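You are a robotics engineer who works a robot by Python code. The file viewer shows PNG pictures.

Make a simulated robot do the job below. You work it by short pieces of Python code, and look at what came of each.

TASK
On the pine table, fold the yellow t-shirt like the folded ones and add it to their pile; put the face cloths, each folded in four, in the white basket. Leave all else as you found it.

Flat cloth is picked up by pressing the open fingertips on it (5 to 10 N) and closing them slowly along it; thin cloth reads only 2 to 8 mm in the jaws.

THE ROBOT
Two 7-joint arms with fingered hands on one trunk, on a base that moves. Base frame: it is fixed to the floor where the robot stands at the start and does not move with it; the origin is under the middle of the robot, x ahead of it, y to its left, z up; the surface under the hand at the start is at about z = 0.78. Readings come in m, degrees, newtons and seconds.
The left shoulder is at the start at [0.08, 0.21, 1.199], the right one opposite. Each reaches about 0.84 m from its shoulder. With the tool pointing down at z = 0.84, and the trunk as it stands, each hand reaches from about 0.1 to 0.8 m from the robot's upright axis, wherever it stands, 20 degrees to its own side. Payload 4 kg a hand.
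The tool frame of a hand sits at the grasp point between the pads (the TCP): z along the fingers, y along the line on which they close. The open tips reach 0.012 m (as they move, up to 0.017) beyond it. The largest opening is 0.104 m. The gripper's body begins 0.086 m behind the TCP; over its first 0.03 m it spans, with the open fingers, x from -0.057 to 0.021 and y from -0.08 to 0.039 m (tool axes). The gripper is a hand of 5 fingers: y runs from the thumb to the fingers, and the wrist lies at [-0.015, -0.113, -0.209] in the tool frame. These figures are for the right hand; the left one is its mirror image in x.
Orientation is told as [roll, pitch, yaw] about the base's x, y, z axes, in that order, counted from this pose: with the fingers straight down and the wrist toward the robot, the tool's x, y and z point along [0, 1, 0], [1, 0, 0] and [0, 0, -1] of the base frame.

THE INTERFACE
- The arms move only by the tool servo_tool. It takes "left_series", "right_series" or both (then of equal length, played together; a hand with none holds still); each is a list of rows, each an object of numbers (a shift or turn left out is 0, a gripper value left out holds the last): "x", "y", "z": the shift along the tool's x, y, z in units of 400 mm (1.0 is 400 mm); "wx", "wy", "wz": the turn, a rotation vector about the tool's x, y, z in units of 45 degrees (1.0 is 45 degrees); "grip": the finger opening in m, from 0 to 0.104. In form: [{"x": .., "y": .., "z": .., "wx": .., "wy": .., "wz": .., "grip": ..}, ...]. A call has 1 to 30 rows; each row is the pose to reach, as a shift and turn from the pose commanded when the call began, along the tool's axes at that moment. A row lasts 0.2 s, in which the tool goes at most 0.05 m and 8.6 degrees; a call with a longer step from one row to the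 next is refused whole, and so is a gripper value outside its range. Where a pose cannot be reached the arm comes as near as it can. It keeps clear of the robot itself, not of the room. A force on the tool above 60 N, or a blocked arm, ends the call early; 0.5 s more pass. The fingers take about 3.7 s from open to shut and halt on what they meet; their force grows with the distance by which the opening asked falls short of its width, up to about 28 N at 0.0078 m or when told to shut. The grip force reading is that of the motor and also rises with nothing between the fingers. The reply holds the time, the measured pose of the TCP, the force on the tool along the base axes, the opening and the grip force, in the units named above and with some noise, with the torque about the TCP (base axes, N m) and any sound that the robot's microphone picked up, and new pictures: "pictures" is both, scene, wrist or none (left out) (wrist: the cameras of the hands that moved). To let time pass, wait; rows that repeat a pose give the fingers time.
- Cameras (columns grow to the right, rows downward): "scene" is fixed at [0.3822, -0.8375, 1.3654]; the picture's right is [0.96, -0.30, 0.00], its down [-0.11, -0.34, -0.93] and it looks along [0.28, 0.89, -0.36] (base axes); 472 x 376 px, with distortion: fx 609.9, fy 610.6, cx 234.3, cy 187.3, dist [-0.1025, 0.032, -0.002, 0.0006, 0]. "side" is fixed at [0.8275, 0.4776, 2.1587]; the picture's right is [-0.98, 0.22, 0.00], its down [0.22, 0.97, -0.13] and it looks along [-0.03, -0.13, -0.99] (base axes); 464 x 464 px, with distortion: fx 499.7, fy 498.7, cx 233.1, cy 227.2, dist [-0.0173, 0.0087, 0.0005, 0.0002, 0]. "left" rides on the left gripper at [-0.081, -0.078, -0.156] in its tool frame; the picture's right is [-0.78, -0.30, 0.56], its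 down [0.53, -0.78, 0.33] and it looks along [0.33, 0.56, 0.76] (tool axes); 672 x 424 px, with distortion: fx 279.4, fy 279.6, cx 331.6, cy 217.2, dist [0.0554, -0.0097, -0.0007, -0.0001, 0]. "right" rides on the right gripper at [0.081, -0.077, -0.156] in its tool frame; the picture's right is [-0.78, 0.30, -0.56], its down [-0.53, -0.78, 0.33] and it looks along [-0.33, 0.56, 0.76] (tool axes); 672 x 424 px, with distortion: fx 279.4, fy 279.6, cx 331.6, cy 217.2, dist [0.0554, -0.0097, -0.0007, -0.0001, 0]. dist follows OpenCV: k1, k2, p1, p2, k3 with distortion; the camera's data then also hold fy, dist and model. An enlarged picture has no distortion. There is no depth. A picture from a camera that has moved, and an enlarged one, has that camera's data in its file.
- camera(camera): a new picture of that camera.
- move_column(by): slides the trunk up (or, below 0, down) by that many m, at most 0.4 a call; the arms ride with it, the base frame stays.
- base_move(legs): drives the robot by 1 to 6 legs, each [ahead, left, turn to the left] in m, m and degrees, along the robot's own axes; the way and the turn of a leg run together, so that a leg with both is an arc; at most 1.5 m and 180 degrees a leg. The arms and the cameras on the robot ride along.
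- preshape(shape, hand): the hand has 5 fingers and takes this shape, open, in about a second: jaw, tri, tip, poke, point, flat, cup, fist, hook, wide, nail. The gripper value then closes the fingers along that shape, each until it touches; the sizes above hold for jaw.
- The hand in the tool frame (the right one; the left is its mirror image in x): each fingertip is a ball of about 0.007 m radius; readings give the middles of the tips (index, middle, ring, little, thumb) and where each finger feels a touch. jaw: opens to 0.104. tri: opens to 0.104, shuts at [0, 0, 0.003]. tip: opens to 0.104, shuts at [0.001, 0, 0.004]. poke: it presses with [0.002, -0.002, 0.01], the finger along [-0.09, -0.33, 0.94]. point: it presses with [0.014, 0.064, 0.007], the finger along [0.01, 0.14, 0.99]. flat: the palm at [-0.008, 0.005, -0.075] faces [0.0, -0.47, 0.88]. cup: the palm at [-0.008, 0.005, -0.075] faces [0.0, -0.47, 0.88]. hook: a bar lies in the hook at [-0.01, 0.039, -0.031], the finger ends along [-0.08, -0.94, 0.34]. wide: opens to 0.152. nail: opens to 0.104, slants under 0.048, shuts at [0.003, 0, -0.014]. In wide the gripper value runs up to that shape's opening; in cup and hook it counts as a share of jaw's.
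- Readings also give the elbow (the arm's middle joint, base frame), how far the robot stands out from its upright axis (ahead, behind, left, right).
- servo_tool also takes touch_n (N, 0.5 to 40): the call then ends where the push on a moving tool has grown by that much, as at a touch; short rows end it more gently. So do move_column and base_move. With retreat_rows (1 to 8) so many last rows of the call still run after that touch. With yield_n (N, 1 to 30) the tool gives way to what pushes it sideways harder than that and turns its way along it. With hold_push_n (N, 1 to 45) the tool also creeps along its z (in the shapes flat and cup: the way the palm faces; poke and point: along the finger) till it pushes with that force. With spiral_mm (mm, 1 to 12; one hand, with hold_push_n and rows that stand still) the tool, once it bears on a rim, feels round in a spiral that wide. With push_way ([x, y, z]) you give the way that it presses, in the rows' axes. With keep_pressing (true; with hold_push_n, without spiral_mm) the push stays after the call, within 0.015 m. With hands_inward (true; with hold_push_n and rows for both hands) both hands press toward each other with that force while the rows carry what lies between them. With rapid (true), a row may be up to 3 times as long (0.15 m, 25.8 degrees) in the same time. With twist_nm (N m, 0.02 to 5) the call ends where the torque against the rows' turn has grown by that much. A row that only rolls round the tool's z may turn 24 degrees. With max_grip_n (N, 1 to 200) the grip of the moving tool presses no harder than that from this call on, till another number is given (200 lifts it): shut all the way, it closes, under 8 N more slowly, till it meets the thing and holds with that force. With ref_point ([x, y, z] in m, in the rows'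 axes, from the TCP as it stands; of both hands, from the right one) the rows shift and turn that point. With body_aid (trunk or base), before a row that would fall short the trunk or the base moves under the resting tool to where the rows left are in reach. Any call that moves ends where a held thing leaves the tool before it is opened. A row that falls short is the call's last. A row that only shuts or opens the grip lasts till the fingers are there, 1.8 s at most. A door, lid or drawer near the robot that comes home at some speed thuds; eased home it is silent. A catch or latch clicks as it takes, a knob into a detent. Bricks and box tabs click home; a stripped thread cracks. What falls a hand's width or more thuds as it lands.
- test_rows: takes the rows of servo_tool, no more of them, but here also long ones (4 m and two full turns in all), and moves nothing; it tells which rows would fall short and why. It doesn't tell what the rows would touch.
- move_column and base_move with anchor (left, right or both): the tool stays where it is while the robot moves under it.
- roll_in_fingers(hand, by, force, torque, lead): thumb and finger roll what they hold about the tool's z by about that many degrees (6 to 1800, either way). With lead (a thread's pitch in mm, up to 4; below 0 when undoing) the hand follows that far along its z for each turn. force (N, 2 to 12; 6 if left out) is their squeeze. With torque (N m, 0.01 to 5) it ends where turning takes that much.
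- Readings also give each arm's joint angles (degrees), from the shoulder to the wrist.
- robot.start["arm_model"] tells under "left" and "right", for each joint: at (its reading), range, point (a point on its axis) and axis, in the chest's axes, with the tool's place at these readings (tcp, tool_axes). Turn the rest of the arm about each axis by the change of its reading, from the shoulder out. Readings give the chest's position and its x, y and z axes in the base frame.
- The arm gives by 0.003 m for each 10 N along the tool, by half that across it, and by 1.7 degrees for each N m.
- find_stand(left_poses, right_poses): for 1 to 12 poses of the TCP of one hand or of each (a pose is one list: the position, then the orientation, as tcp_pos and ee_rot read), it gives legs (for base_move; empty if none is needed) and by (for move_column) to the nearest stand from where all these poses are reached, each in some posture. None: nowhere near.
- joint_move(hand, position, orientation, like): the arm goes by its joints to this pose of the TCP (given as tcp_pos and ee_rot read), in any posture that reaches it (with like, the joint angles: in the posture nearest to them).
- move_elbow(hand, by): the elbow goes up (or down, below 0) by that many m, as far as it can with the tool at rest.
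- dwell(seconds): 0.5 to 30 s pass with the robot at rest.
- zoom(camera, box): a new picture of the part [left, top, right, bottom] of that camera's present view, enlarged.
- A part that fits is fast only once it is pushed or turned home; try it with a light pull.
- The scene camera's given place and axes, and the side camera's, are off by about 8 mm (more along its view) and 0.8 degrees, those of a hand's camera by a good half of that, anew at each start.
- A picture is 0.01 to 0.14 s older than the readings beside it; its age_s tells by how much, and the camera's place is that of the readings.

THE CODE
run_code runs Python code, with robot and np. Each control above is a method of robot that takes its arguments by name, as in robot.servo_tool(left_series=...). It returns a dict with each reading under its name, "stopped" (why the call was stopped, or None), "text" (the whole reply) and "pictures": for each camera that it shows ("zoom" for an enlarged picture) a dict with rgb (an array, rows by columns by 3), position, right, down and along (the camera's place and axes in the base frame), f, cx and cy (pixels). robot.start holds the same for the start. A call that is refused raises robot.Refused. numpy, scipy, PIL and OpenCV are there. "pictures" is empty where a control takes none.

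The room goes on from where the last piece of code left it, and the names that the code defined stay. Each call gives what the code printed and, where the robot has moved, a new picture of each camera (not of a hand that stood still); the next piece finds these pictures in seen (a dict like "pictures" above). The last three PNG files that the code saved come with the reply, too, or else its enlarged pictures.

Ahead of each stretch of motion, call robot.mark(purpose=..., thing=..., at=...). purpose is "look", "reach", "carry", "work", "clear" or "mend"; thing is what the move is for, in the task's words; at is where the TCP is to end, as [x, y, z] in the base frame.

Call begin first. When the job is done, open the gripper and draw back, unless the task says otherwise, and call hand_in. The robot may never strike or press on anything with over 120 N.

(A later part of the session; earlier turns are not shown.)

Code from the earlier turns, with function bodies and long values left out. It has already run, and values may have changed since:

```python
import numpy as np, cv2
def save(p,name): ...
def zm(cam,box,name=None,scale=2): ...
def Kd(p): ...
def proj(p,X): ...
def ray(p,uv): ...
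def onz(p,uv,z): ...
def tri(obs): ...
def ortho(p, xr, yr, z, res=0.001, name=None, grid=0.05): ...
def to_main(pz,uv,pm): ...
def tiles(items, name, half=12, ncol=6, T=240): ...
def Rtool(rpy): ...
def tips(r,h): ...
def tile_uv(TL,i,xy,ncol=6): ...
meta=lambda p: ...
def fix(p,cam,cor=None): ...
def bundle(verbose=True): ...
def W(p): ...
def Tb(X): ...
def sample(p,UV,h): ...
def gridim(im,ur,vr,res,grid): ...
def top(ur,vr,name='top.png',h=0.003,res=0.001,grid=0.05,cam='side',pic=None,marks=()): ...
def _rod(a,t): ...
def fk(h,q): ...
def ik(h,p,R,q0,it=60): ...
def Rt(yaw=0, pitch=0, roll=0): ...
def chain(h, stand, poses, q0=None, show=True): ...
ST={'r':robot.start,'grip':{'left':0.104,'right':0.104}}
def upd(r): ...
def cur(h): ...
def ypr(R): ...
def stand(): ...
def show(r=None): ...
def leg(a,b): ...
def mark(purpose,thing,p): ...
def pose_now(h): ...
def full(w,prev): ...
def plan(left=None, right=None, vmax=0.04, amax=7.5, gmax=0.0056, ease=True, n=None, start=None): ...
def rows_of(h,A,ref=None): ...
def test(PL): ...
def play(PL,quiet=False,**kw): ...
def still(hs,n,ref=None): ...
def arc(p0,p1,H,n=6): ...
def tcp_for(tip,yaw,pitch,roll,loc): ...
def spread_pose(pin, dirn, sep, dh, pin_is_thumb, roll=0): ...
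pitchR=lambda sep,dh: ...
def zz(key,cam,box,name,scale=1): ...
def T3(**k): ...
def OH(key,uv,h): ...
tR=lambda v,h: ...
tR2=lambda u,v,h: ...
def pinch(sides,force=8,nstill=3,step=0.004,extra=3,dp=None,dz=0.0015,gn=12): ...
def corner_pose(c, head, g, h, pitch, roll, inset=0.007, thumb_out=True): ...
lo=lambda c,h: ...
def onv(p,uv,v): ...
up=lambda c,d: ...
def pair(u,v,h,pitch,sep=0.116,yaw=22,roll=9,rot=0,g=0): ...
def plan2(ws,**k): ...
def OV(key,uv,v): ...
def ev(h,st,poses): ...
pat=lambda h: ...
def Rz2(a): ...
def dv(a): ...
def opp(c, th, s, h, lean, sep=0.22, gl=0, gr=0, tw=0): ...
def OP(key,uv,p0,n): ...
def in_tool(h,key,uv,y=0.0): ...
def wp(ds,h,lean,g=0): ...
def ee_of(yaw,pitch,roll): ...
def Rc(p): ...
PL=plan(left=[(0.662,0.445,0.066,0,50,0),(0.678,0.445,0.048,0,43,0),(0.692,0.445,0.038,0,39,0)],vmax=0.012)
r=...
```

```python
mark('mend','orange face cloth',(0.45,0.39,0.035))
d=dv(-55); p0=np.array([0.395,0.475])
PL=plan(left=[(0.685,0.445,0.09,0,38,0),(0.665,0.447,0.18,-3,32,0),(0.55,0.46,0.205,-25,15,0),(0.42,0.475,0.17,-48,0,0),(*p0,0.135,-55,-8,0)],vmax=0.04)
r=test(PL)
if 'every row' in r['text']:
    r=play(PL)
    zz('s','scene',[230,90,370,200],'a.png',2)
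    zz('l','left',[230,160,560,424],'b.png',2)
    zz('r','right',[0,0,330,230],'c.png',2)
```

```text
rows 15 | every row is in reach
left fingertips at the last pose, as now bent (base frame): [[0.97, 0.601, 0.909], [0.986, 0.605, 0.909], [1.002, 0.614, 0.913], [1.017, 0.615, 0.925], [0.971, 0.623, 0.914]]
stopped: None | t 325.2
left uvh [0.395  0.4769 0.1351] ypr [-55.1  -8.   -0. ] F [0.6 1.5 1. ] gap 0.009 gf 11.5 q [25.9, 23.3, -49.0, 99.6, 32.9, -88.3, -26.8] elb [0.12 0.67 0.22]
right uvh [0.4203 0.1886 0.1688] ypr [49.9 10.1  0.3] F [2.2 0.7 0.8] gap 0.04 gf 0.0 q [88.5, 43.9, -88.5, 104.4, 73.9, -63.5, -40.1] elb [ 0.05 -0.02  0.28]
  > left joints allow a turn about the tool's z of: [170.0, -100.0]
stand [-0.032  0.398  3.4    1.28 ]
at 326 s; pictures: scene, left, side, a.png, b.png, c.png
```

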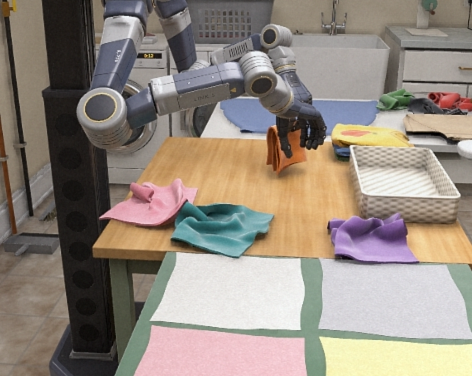

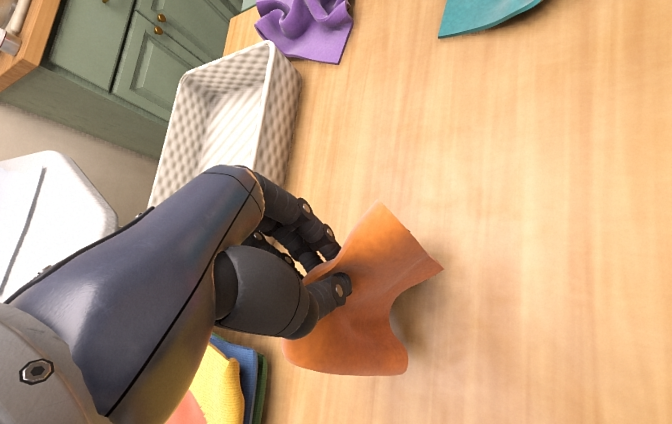

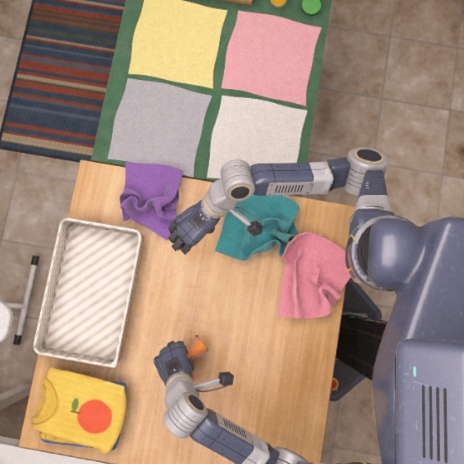

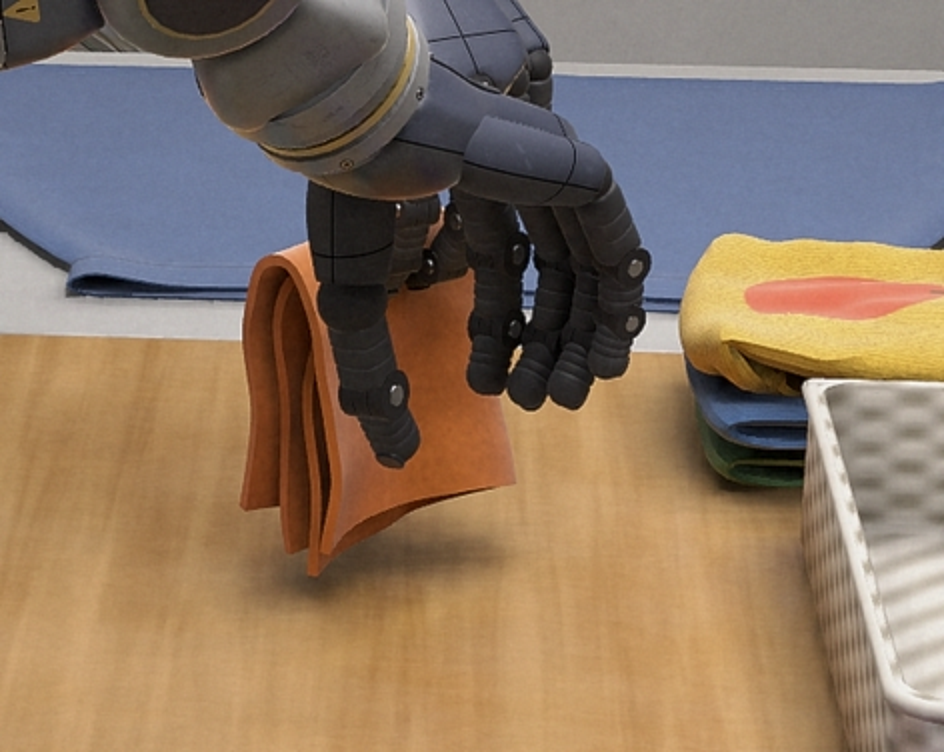

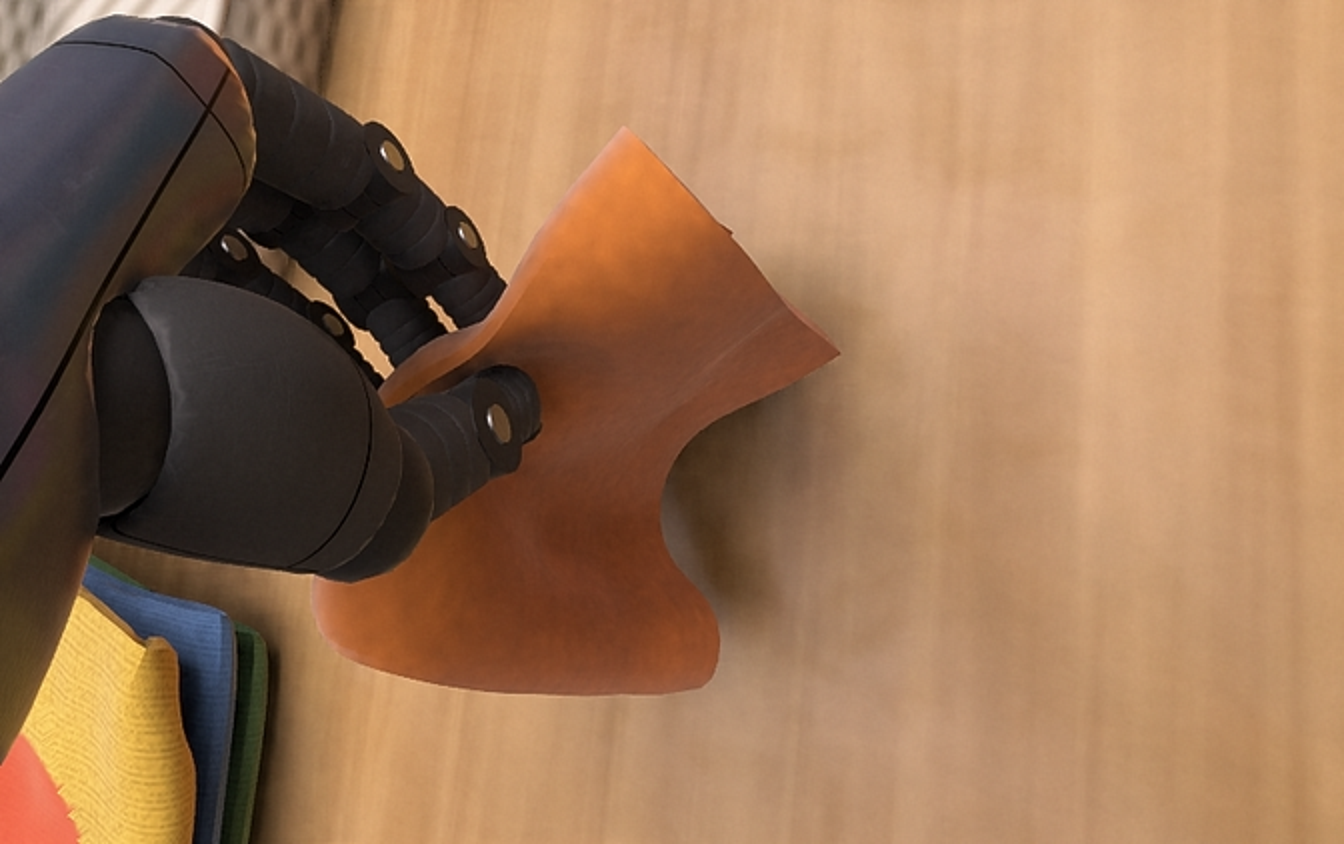

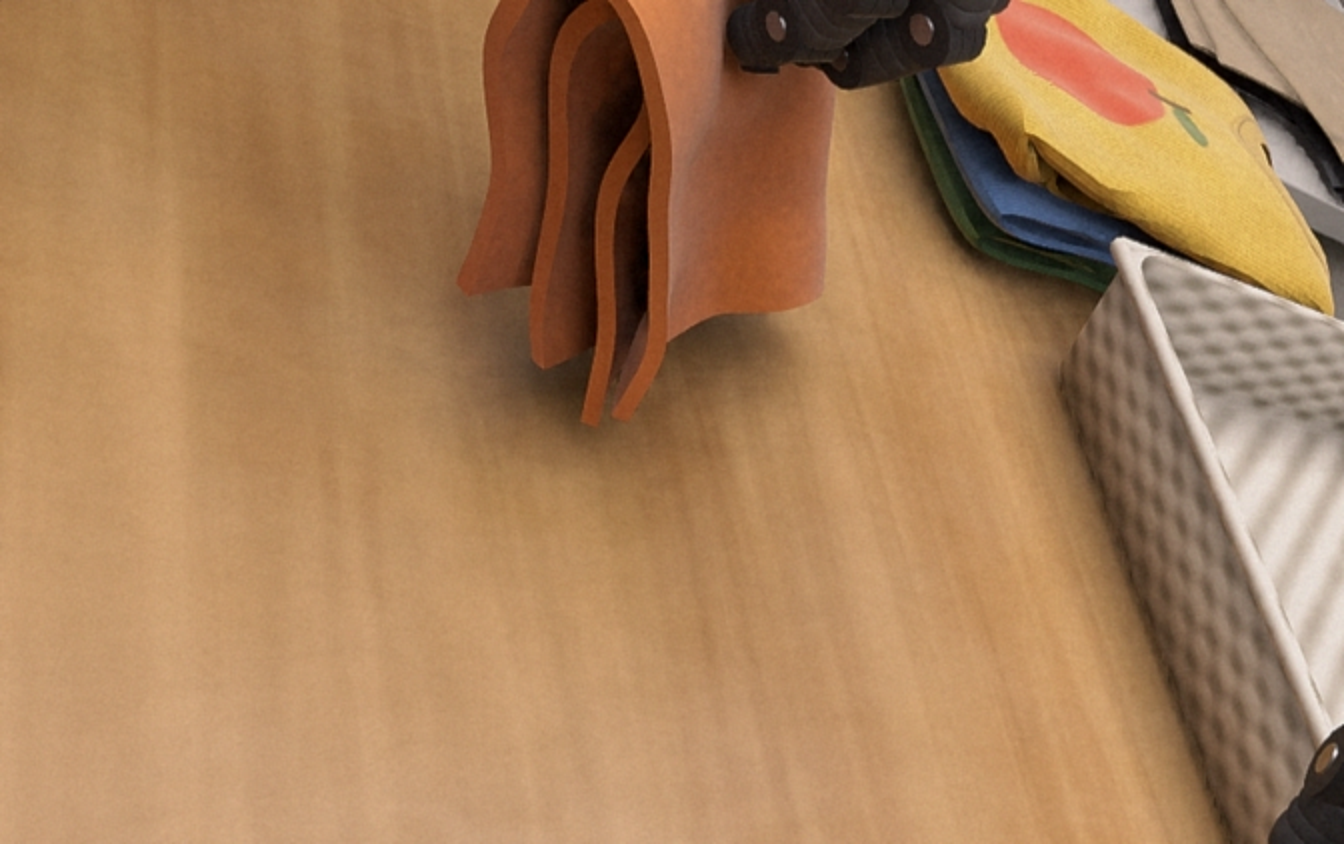

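```python
d=dv(-52)
PL=plan(left=[(*(p0+0.008*d),0.113,-54,-12,0),(*(p0+0.045*d),0.097,-53,-20,0),(*(p0+0.088*d),0.064,-52,-30,0),(*(p0+0.11*d),0.032,-52,-38,0)],vmax=0.022)
r=test(PL)
if 'every row' in r['text']:
    r=play(PL)
    zz('s','scene',[240,120,360,210],'a.png',2)
    zz('l','left',[230,160,560,424],'b.png',2)
    zz('r','right',[0,20,330,250],'c.png',2)
```

```text
rows 10 | every row is in reach
left fingertips at the last pose, as now bent (base frame): [[0.998, 0.499, 0.801], [1.014, 0.503, 0.802], [1.03, 0.511, 0.807], [1.047, 0.505, 0.816], [0.997, 0.514, 0.815]]
stopped: None | t 328.8
left uvh [0.4626 0.3874 0.0312] ypr [-52.1 -37.9  -0.2] F [ 1.   0.3 -0.3] gap 0.0088 gf 11.6 q [-19.2, 55.8, -47.8, 28.9, 38.8, -77.9, -14.4] elb [0.27 0.56 0.32]
right uvh [0.4203 0.1885 0.1689] ypr [49.9 10.1  0.3] F [2.1 0.6 0.7] gap 0.04 gf 0.0 q [88.5, 43.9, -88.5, 104.7, 73.9, -63.6, -39.9] elb [ 0.05 -0.02  0.28]
  > left joints allow a turn about the tool's z of: [20.0, -60.0]
stand [-0.032  0.398  3.4    1.279]
at 329 s; pictures: scene, left, side, a.png, b.png, c.png
```

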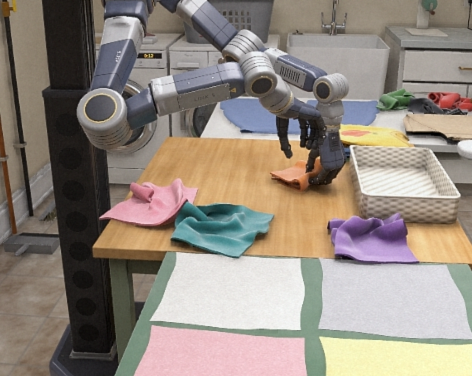

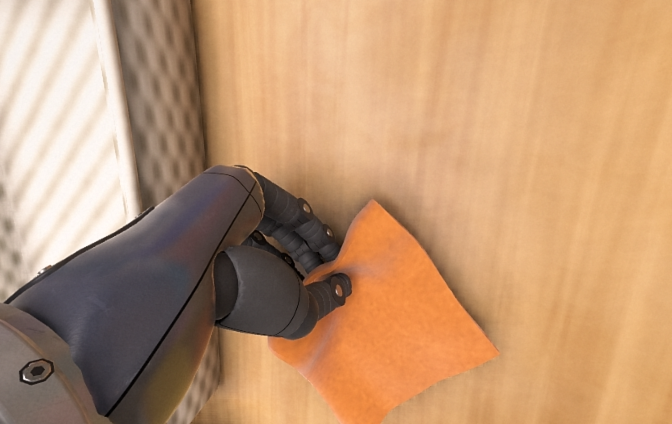

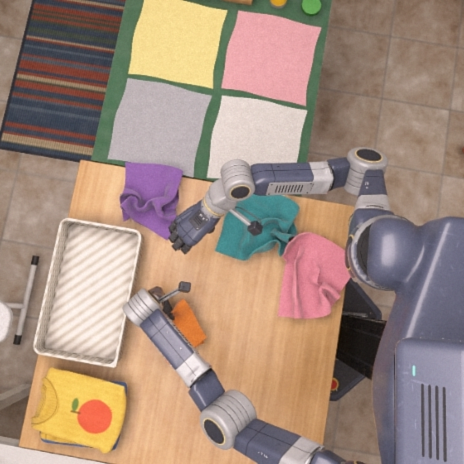

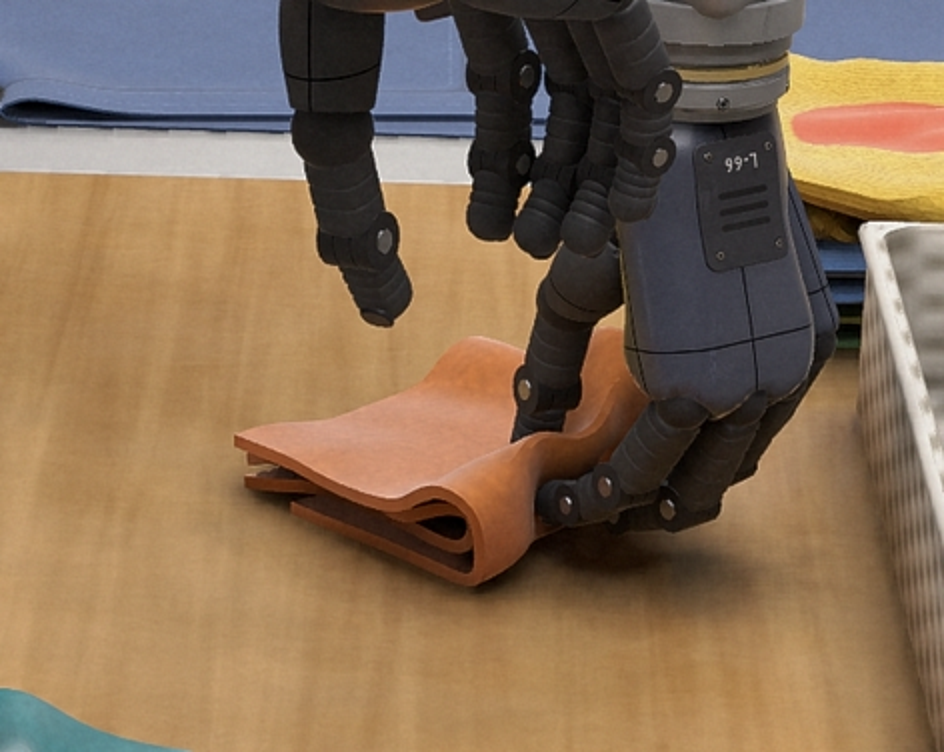

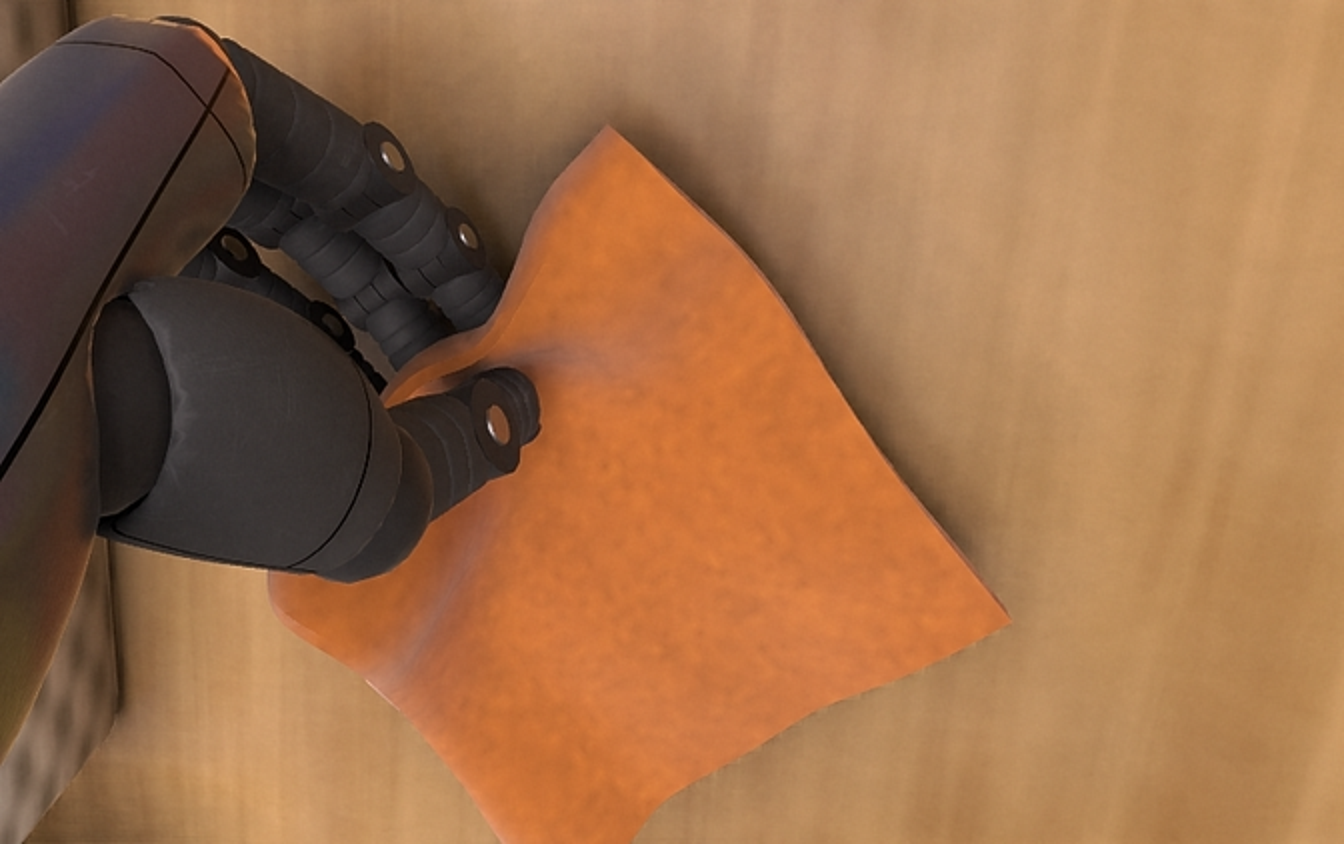

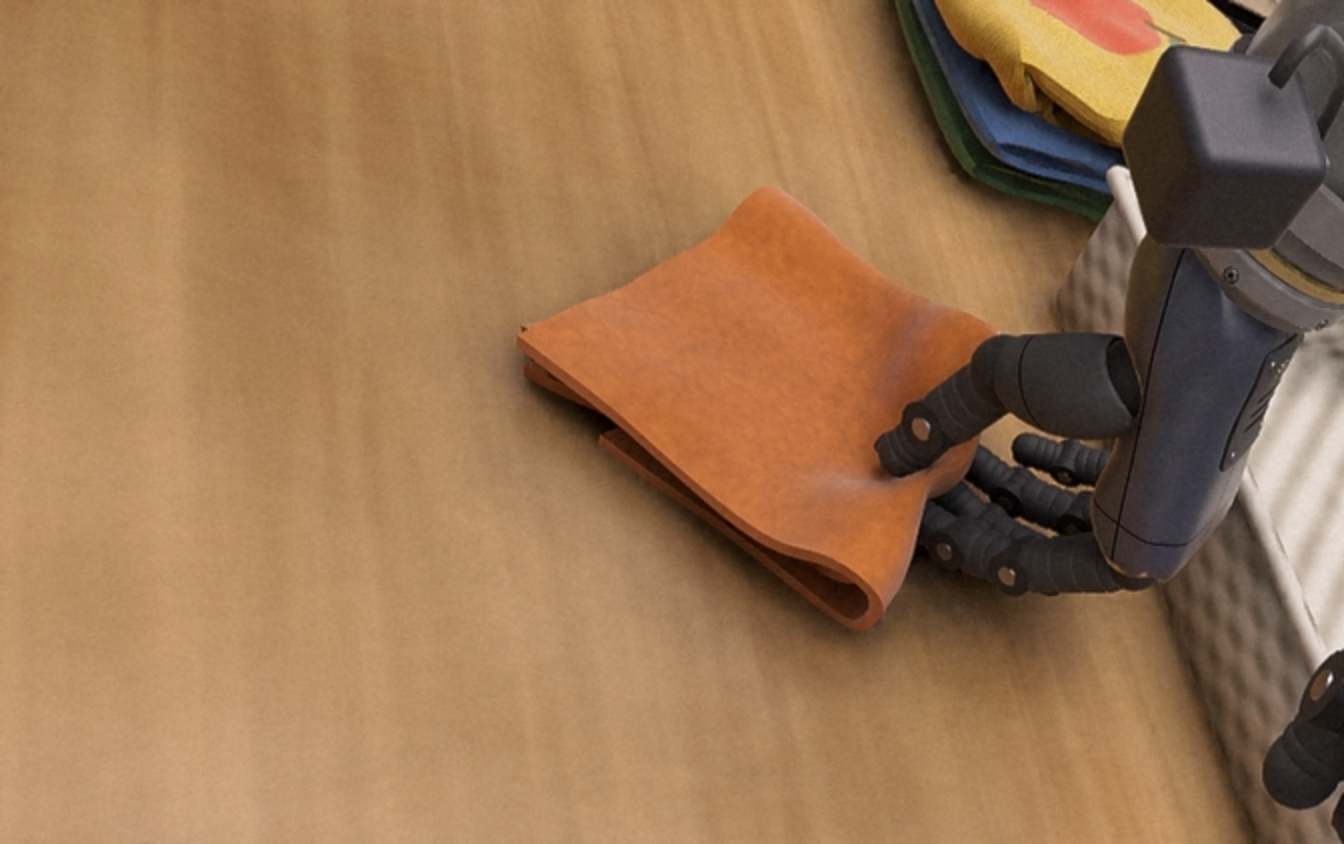

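```python
p=pose_now('left')
PL=plan(left=[(*(p[:2]+0.006*d),0.036,-52,-38,0,0.028),(*(p[:2]+0.03*d),0.045,-52,-34,0,0.05)],vmax=0.02)
r=play(PL)
zz('s','scene',[240,120,360,210],'a.png',2)
top((0.30,0.56),(0.32,0.58),'b.png',h=0.02,res=0.0003,grid=0.02,cam='left')
zz('r','right',[60,40,300,220],'c.png',2)
```

```text
stopped: None | t 331.5
left uvh [0.481  0.3639 0.0452] ypr [-51.9 -34.5   0.2] F [ 0.9  1.7 -1.4] gap 0.0491 gf 0.0 q [-22.1, 59.1, -46.1, 24.8, 39.8, -74.9, -15.2] elb [0.28 0.54 0.33]
right uvh [0.4203 0.1884 0.1688] ypr [49.9 10.1  0.3] F [2.2 0.7 0.5] gap 0.04 gf 0.1 q [88.5, 43.9, -88.5, 104.6, 73.9, -63.6, -39.9] elb [ 0.05 -0.02  0.28]
  > left joints allow a turn about the tool's z of: [10.0, -60.0]
stand [-0.032  0.398  3.4    1.279]
at 332 s; pictures: scene, left, side, a.png, b.png, c.png
```

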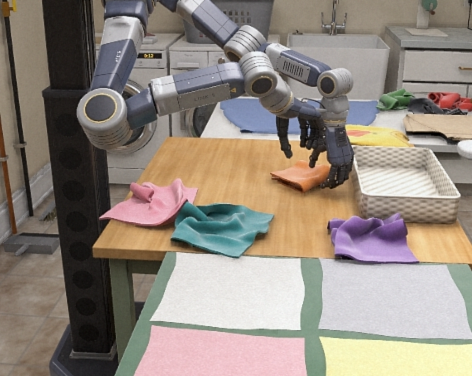

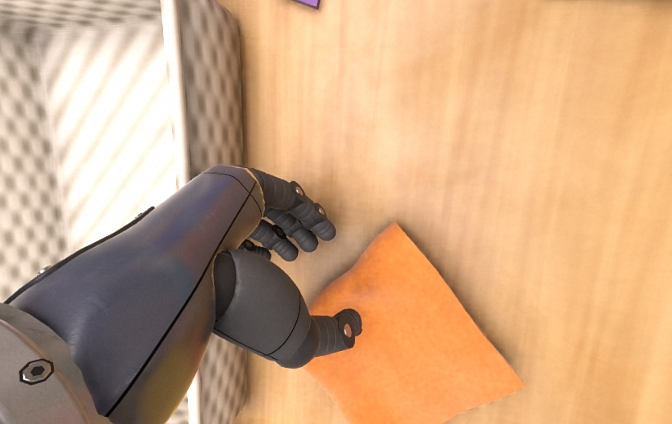

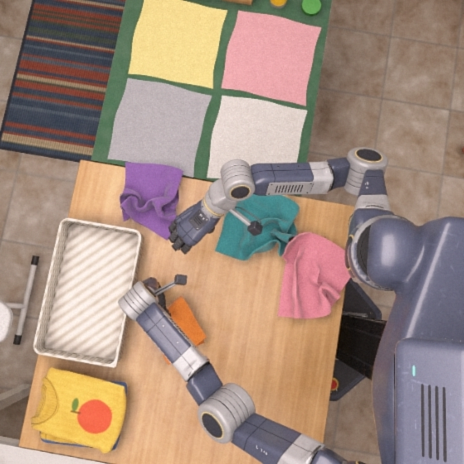

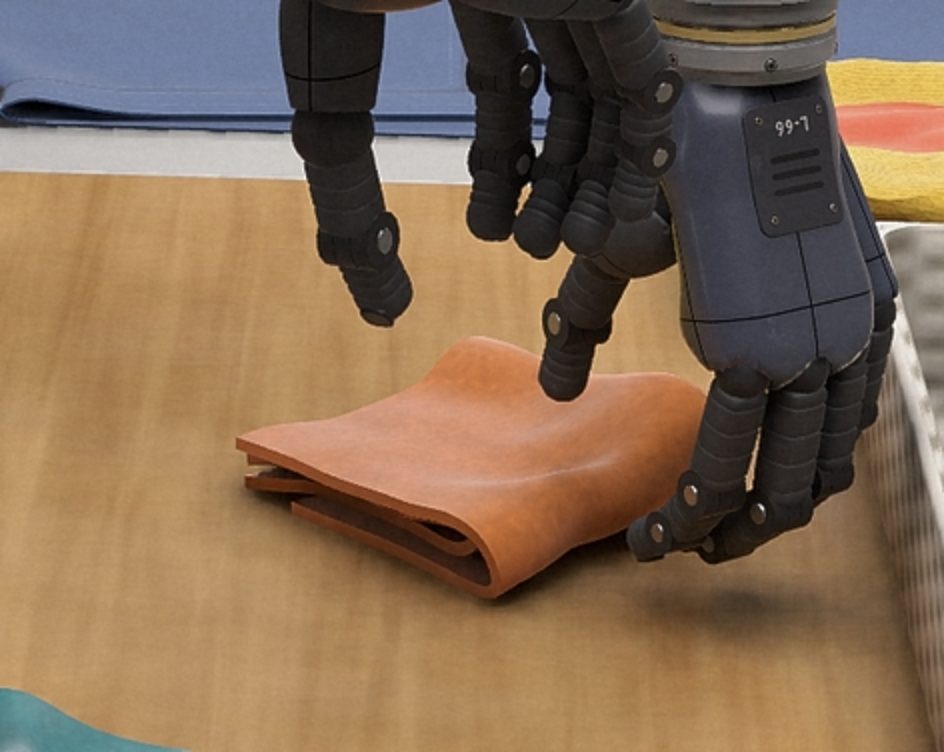

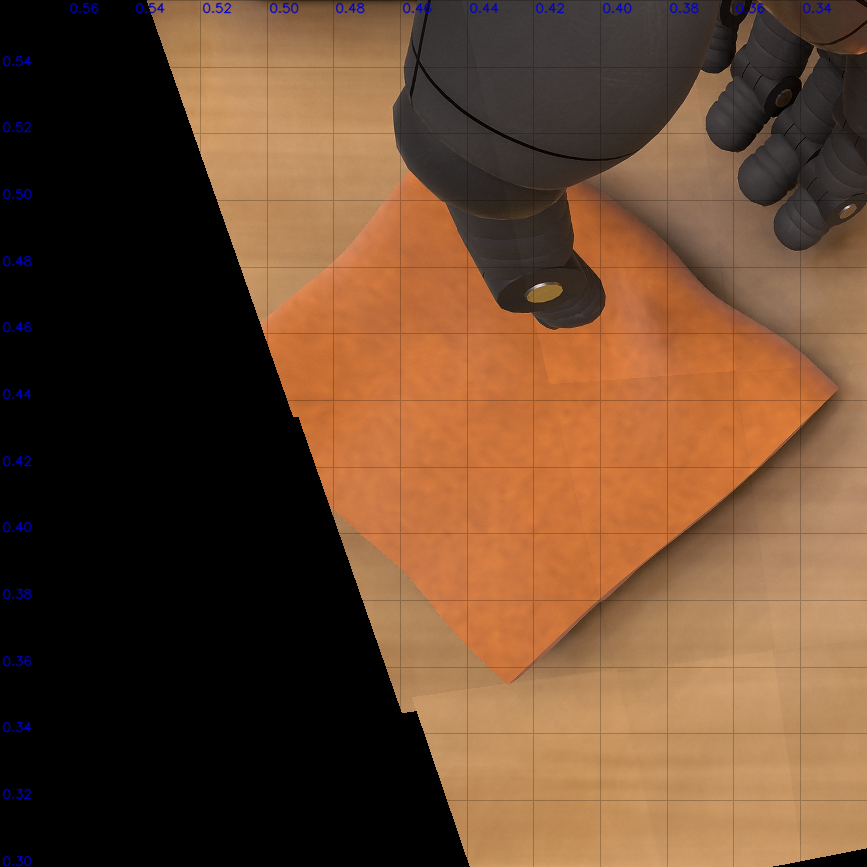

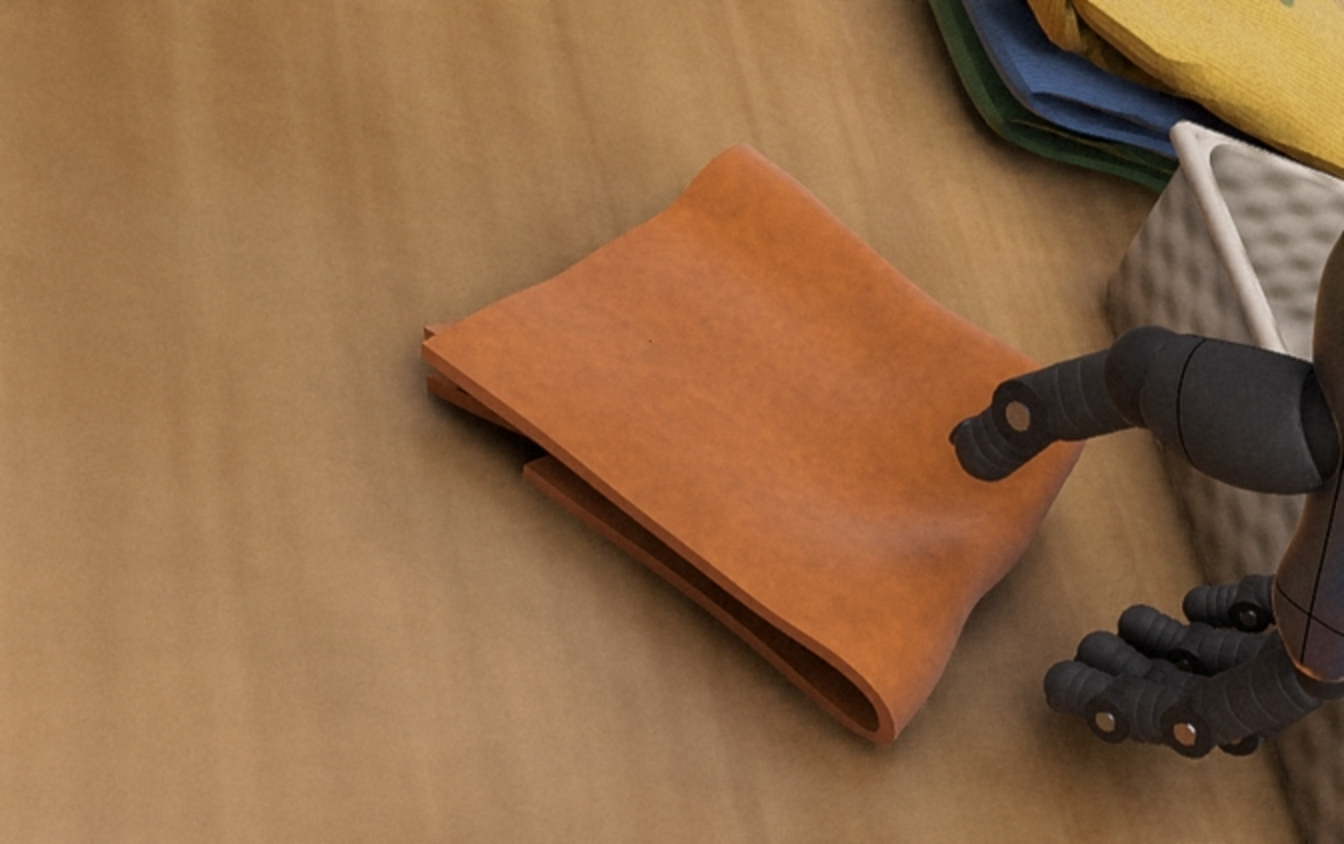

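```python
T3(s=(497,585),r=(893,728)); T3(s=(478,338),r=(742,147)); T3(s=(237,438),r=(424,347)); T3(s=(291,505),r=(525,470))
for uv in ((1085,440),(1030,540),(970,610)): print(OH('r',uv,0.02).round(3))
print(OH('s',(705,400),0.03).round(3))
yw=-42; di=dv(yw); apex=np.array([0.4875,0.388])
def fing_pose(f,sep,pitch): return tcp_for(f,yw,pitch,0,(0,sep/2,0.0042))+(sep-0.0145,)
pin=(*(apex-0.043*di),0.024)
ws=[spread_pose((pin[0],pin[1],0.05),yw,0.062,-0.022,True),spread_pose(pin,yw,0.06,-0.0155,True),spread_pose(pin,yw,0.031,-0.0145,True),fing_pose((*(apex-0.017*di),0.0145),0.031,-50),fing_pose((*(apex-0.018*di),0.016),0.0145,-50)]
print(np.round(ws,3))
st=stand()
for cz in (1.279,1.19): print([(round(e,3),round(mg)) for _,e,mg,_ in chain('left',(st[0],st[1],st[2],cz),[w[:6] for w in ws],q0=ST['r']['left_joint angles'],show=False)])
```

```text
[0.4451 0.3368 0.0091] [np.float64(0.0017), np.float64(0.0017)]
[0.4386 0.5155 0.0306] [np.float64(0.0003), np.float64(0.0003)]
[0.3562 0.4297 0.0211] [np.float64(0.0), np.float64(0.0)]
[0.3758 0.4118 0.0044] [np.float64(0.0002), np.float64(0.0002)]
[0.53  0.438 0.02 ]
[0.498 0.395 0.02 ]
[0.472 0.369 0.02 ]
[0.515 0.459 0.03 ]
[[ 4.7800e-01  3.9700e-01  4.2000e-02 -4.2000e+01 -1.9210e+01  0.0000e+00
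   4.8000e-02]
 [ 4.7800e-01  3.9700e-01  2.0000e-02 -4.2000e+01 -1.3395e+01  0.0000e+00
   4.6000e-02]
 [ 4.6700e-01  4.0700e-01  2.0000e-02 -4.2000e+01 -2.4590e+01  0.0000e+00
   1.6000e-02]
 [ 4.7000e-01  4.0400e-01  2.9000e-02 -4.2000e+01 -5.0000e+01  0.0000e+00
   1.6000e-02]
 [ 4.7300e-01  4.0100e-01  2.4000e-02 -4.2000e+01 -5.0000e+01  0.0000e+00
   0.0000e+00]]
[(np.float64(0.0), 46), (np.float64(0.0), 54), (np.float64(0.0), 46), (np.float64(0.136), 0), (np.float64(0.164), 0)]
[(np.float64(0.0), 36), (np.float64(0.0), 45), (np.float64(0.0), 40), (np.float64(0.0), 9), (np.float64(0.0), 1)]
at 332 s; pictures: none, as the robot has not moved
```

```python
apex=np.array([0.494,0.391]); pin=(*(apex-0.043*di),0.024)
ws=[spread_pose((pin[0],pin[1],0.046),yw,0.064,-0.026,True),spread_pose(pin,yw,0.06,-0.0155,True),spread_pose(pin,yw,0.031,-0.0145,True),fing_pose((*(apex-0.018*di),0.013),0.032,-42),fing_pose((*(apex-0.021*di),0.016),0.0145,-42)]
mark('mend','orange face cloth',ws[-1])
r=upd(robot.move_column(by=-0.07,anchor='left'))
PL=plan(left=ws,vmax=0.015,gmax=0.005)
r=test(PL)
if 'every row' in r['text']:
    PL['left']=np.vstack([PL['left'],PL['left'][-1:],PL['left'][-1:]])
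    r=play(PL,max_grip_n=12)
    zz('s','scene',[240,120,360,210],'a.png',2)
    zz('l','left',[230,160,560,424],'b.png',2)
    zz('r','right',[0,0,330,230],'c.png',2)
```

```text
rows 18 | every row is in reach
left fingertips at the last pose, as now bent (base frame): [[1.026, 0.497, 0.779], [1.041, 0.505, 0.779], [1.057, 0.51, 0.78], [1.075, 0.507, 0.789], [1.01, 0.543, 0.823]]
stopped: None | t 337.3
left uvh [0.4769 0.4064 0.0238] ypr [-41.8 -41.8   0.1] F [ 2.1  0.4 -1. ] gap 0.0131 gf 11.9 q [-16.7, 61.2, -45.8, 30.6, 38.5, -88.7, -6.8] elb [0.29 0.56 0.27]
right uvh [0.4202 0.1885 0.0991] ypr [49.9 10.1  0.3] F [1.8 0.  0.2] gap 0.04 gf 0.1 q [88.6, 43.8, -88.5, 104.6, 73.9, -63.6, -40.0] elb [ 0.05 -0.02  0.21]
  > left_mean force: [2.17, -0.36, -1.03]
  > right_mean force: [1.73, -0.69, 0.22]
  > left joints allow a turn about the tool's z of: [20.0, -60.0]
stand [-0.032  0.398  3.4    1.21 ]
at 337 s; pictures: scene, right, left, side, a.png, b.png, c.png
```

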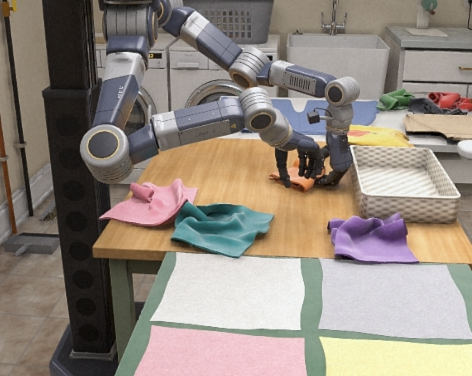

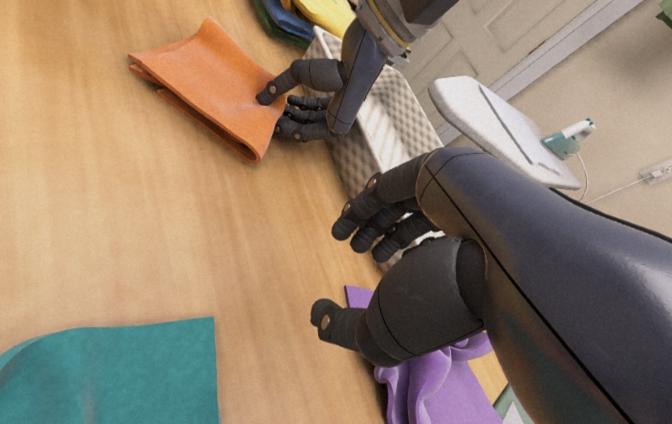

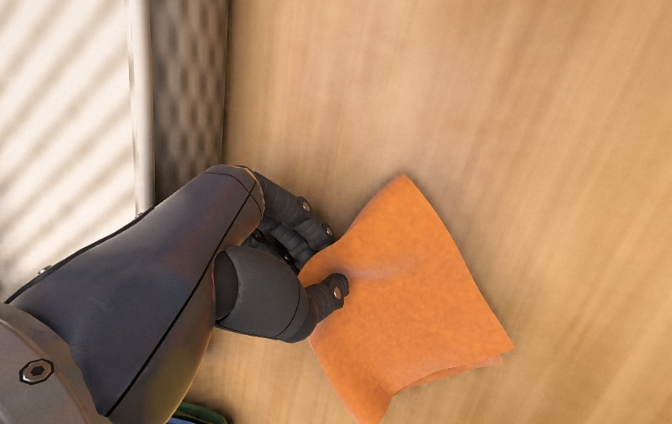

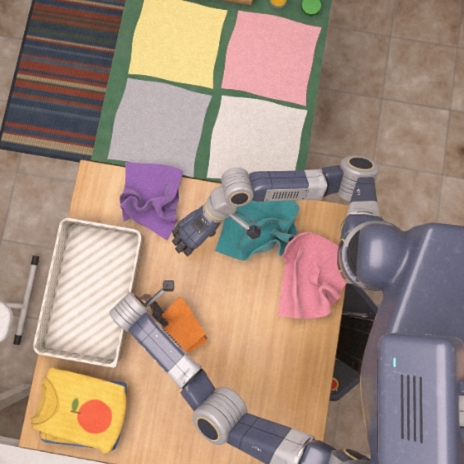

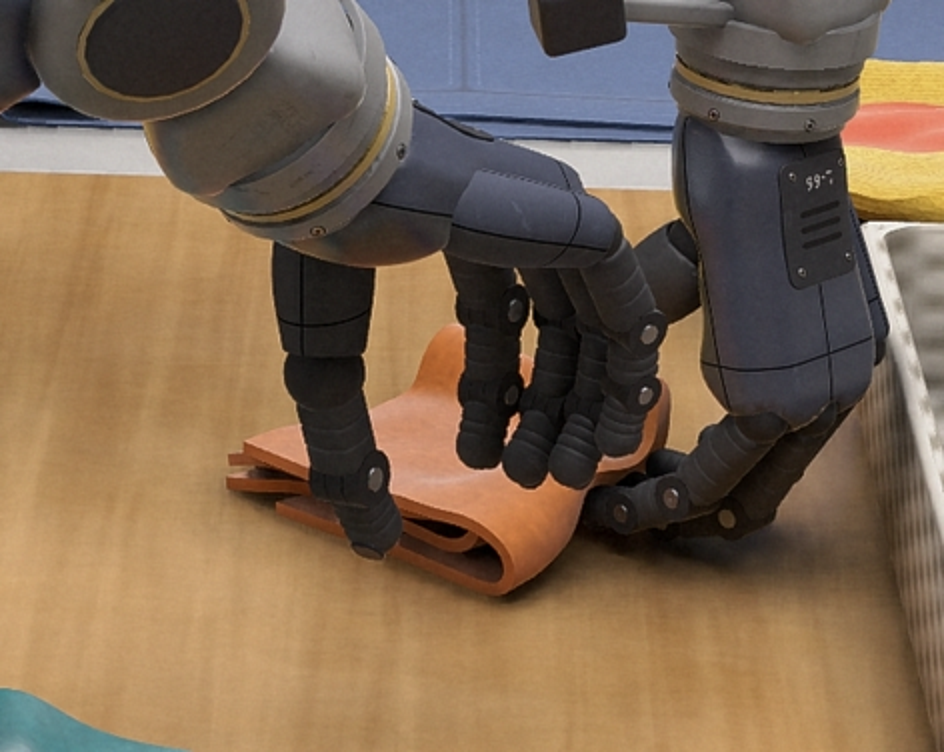

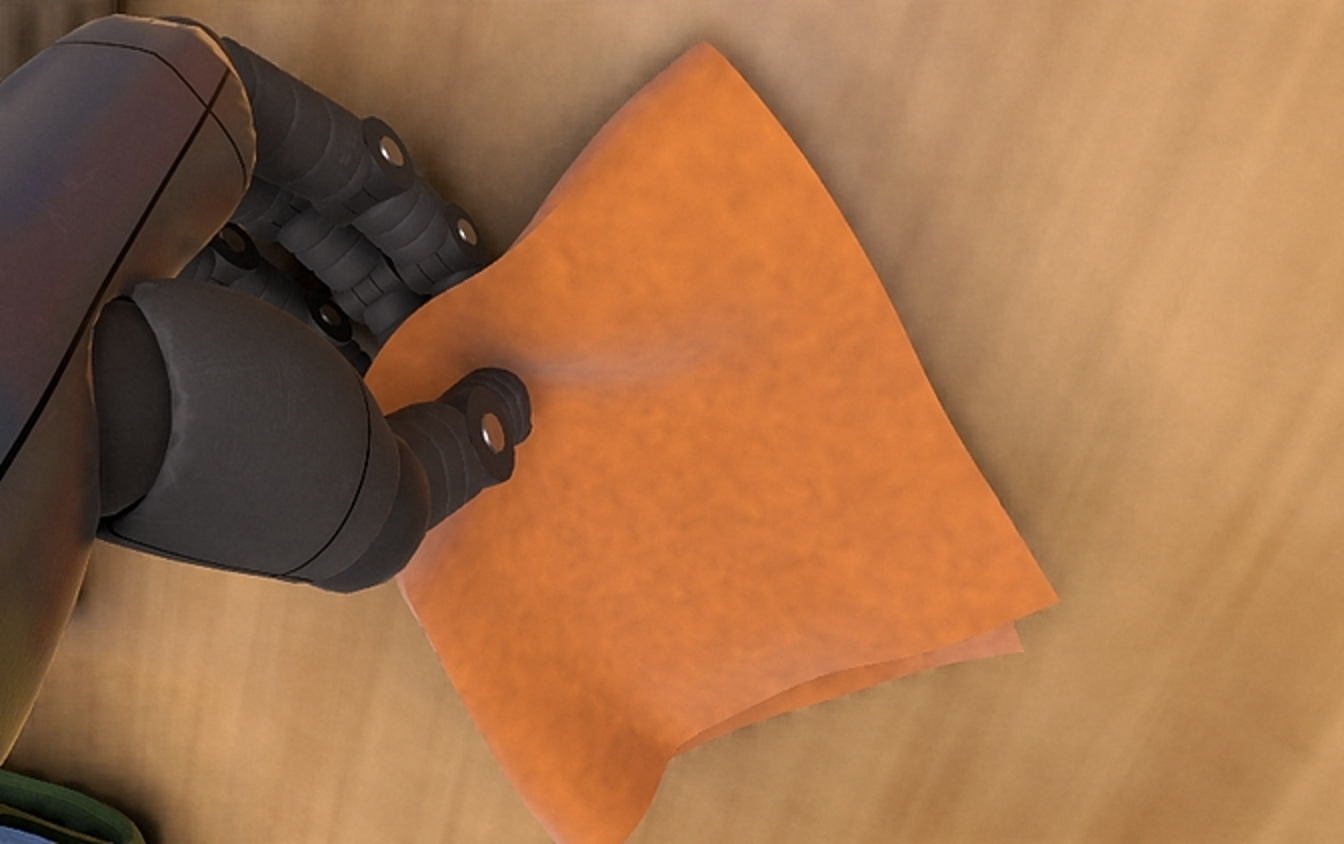

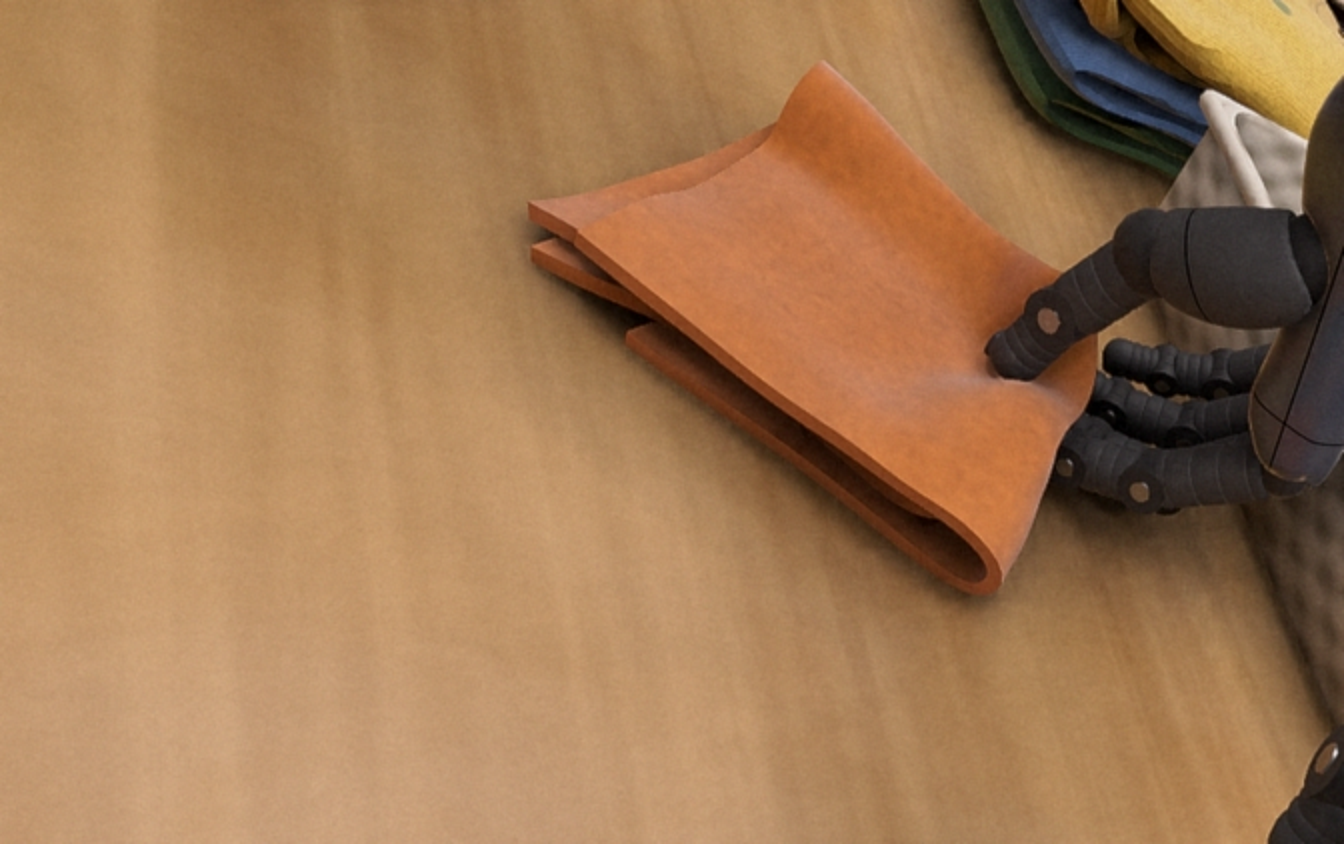

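```python
mark('carry','orange face cloth',(0.65,0.445,0.07))
PL=plan(left=[(0.462,0.42,0.075,-40,-30,0),(0.475,0.44,0.16,-30,-5,0),(0.58,0.445,0.215,-12,26,0),(0.69,0.445,0.19,-2,48,0),(0.728,0.445,0.135,0,56,0)],vmax=0.04)
r=test(PL)
if 'every row' in r['text']:
    r=play(PL)
    zz('s','scene',[350,100,470,210],'a.png',2)
    zz('l','left',[260,190,560,424],'b.png',2)
    zz('t','side',[25,280,115,370],'c.png',2)
```

```text
rows 17 | every row is in reach
left fingertips at the last pose, as now bent (base frame): [[1.275, 0.45, 0.922], [1.282, 0.466, 0.922], [1.285, 0.483, 0.921], [1.281, 0.499, 0.929], [1.265, 0.46, 0.906]]
stopped: None | t 341.4
left uvh [0.7275 0.4448 0.1333] ypr [ 0.1 55.7 -0.2] F [ 3.  -0.3 -0.3] gap 0.0131 gf 12.1 q [-6.1, 44.2, -41.6, 40.5, -87.2, -32.3, 118.0] elb [0.23 0.61 0.2 ]
right uvh [0.42   0.1886 0.0992] ypr [49.9 10.2  0.3] F [3.1 1.3 1.5] gap 0.04 gf 0.0 q [88.6, 43.9, -88.4, 104.7, 73.9, -63.7, -40.0] elb [ 0.05 -0.02  0.21]
  > left joints allow a turn about the tool's z of: [80.0, -70.0]
stand [-0.032  0.398  3.4    1.209]
at 342 s; pictures: scene, left, side, a.png, b.png, c.png
```

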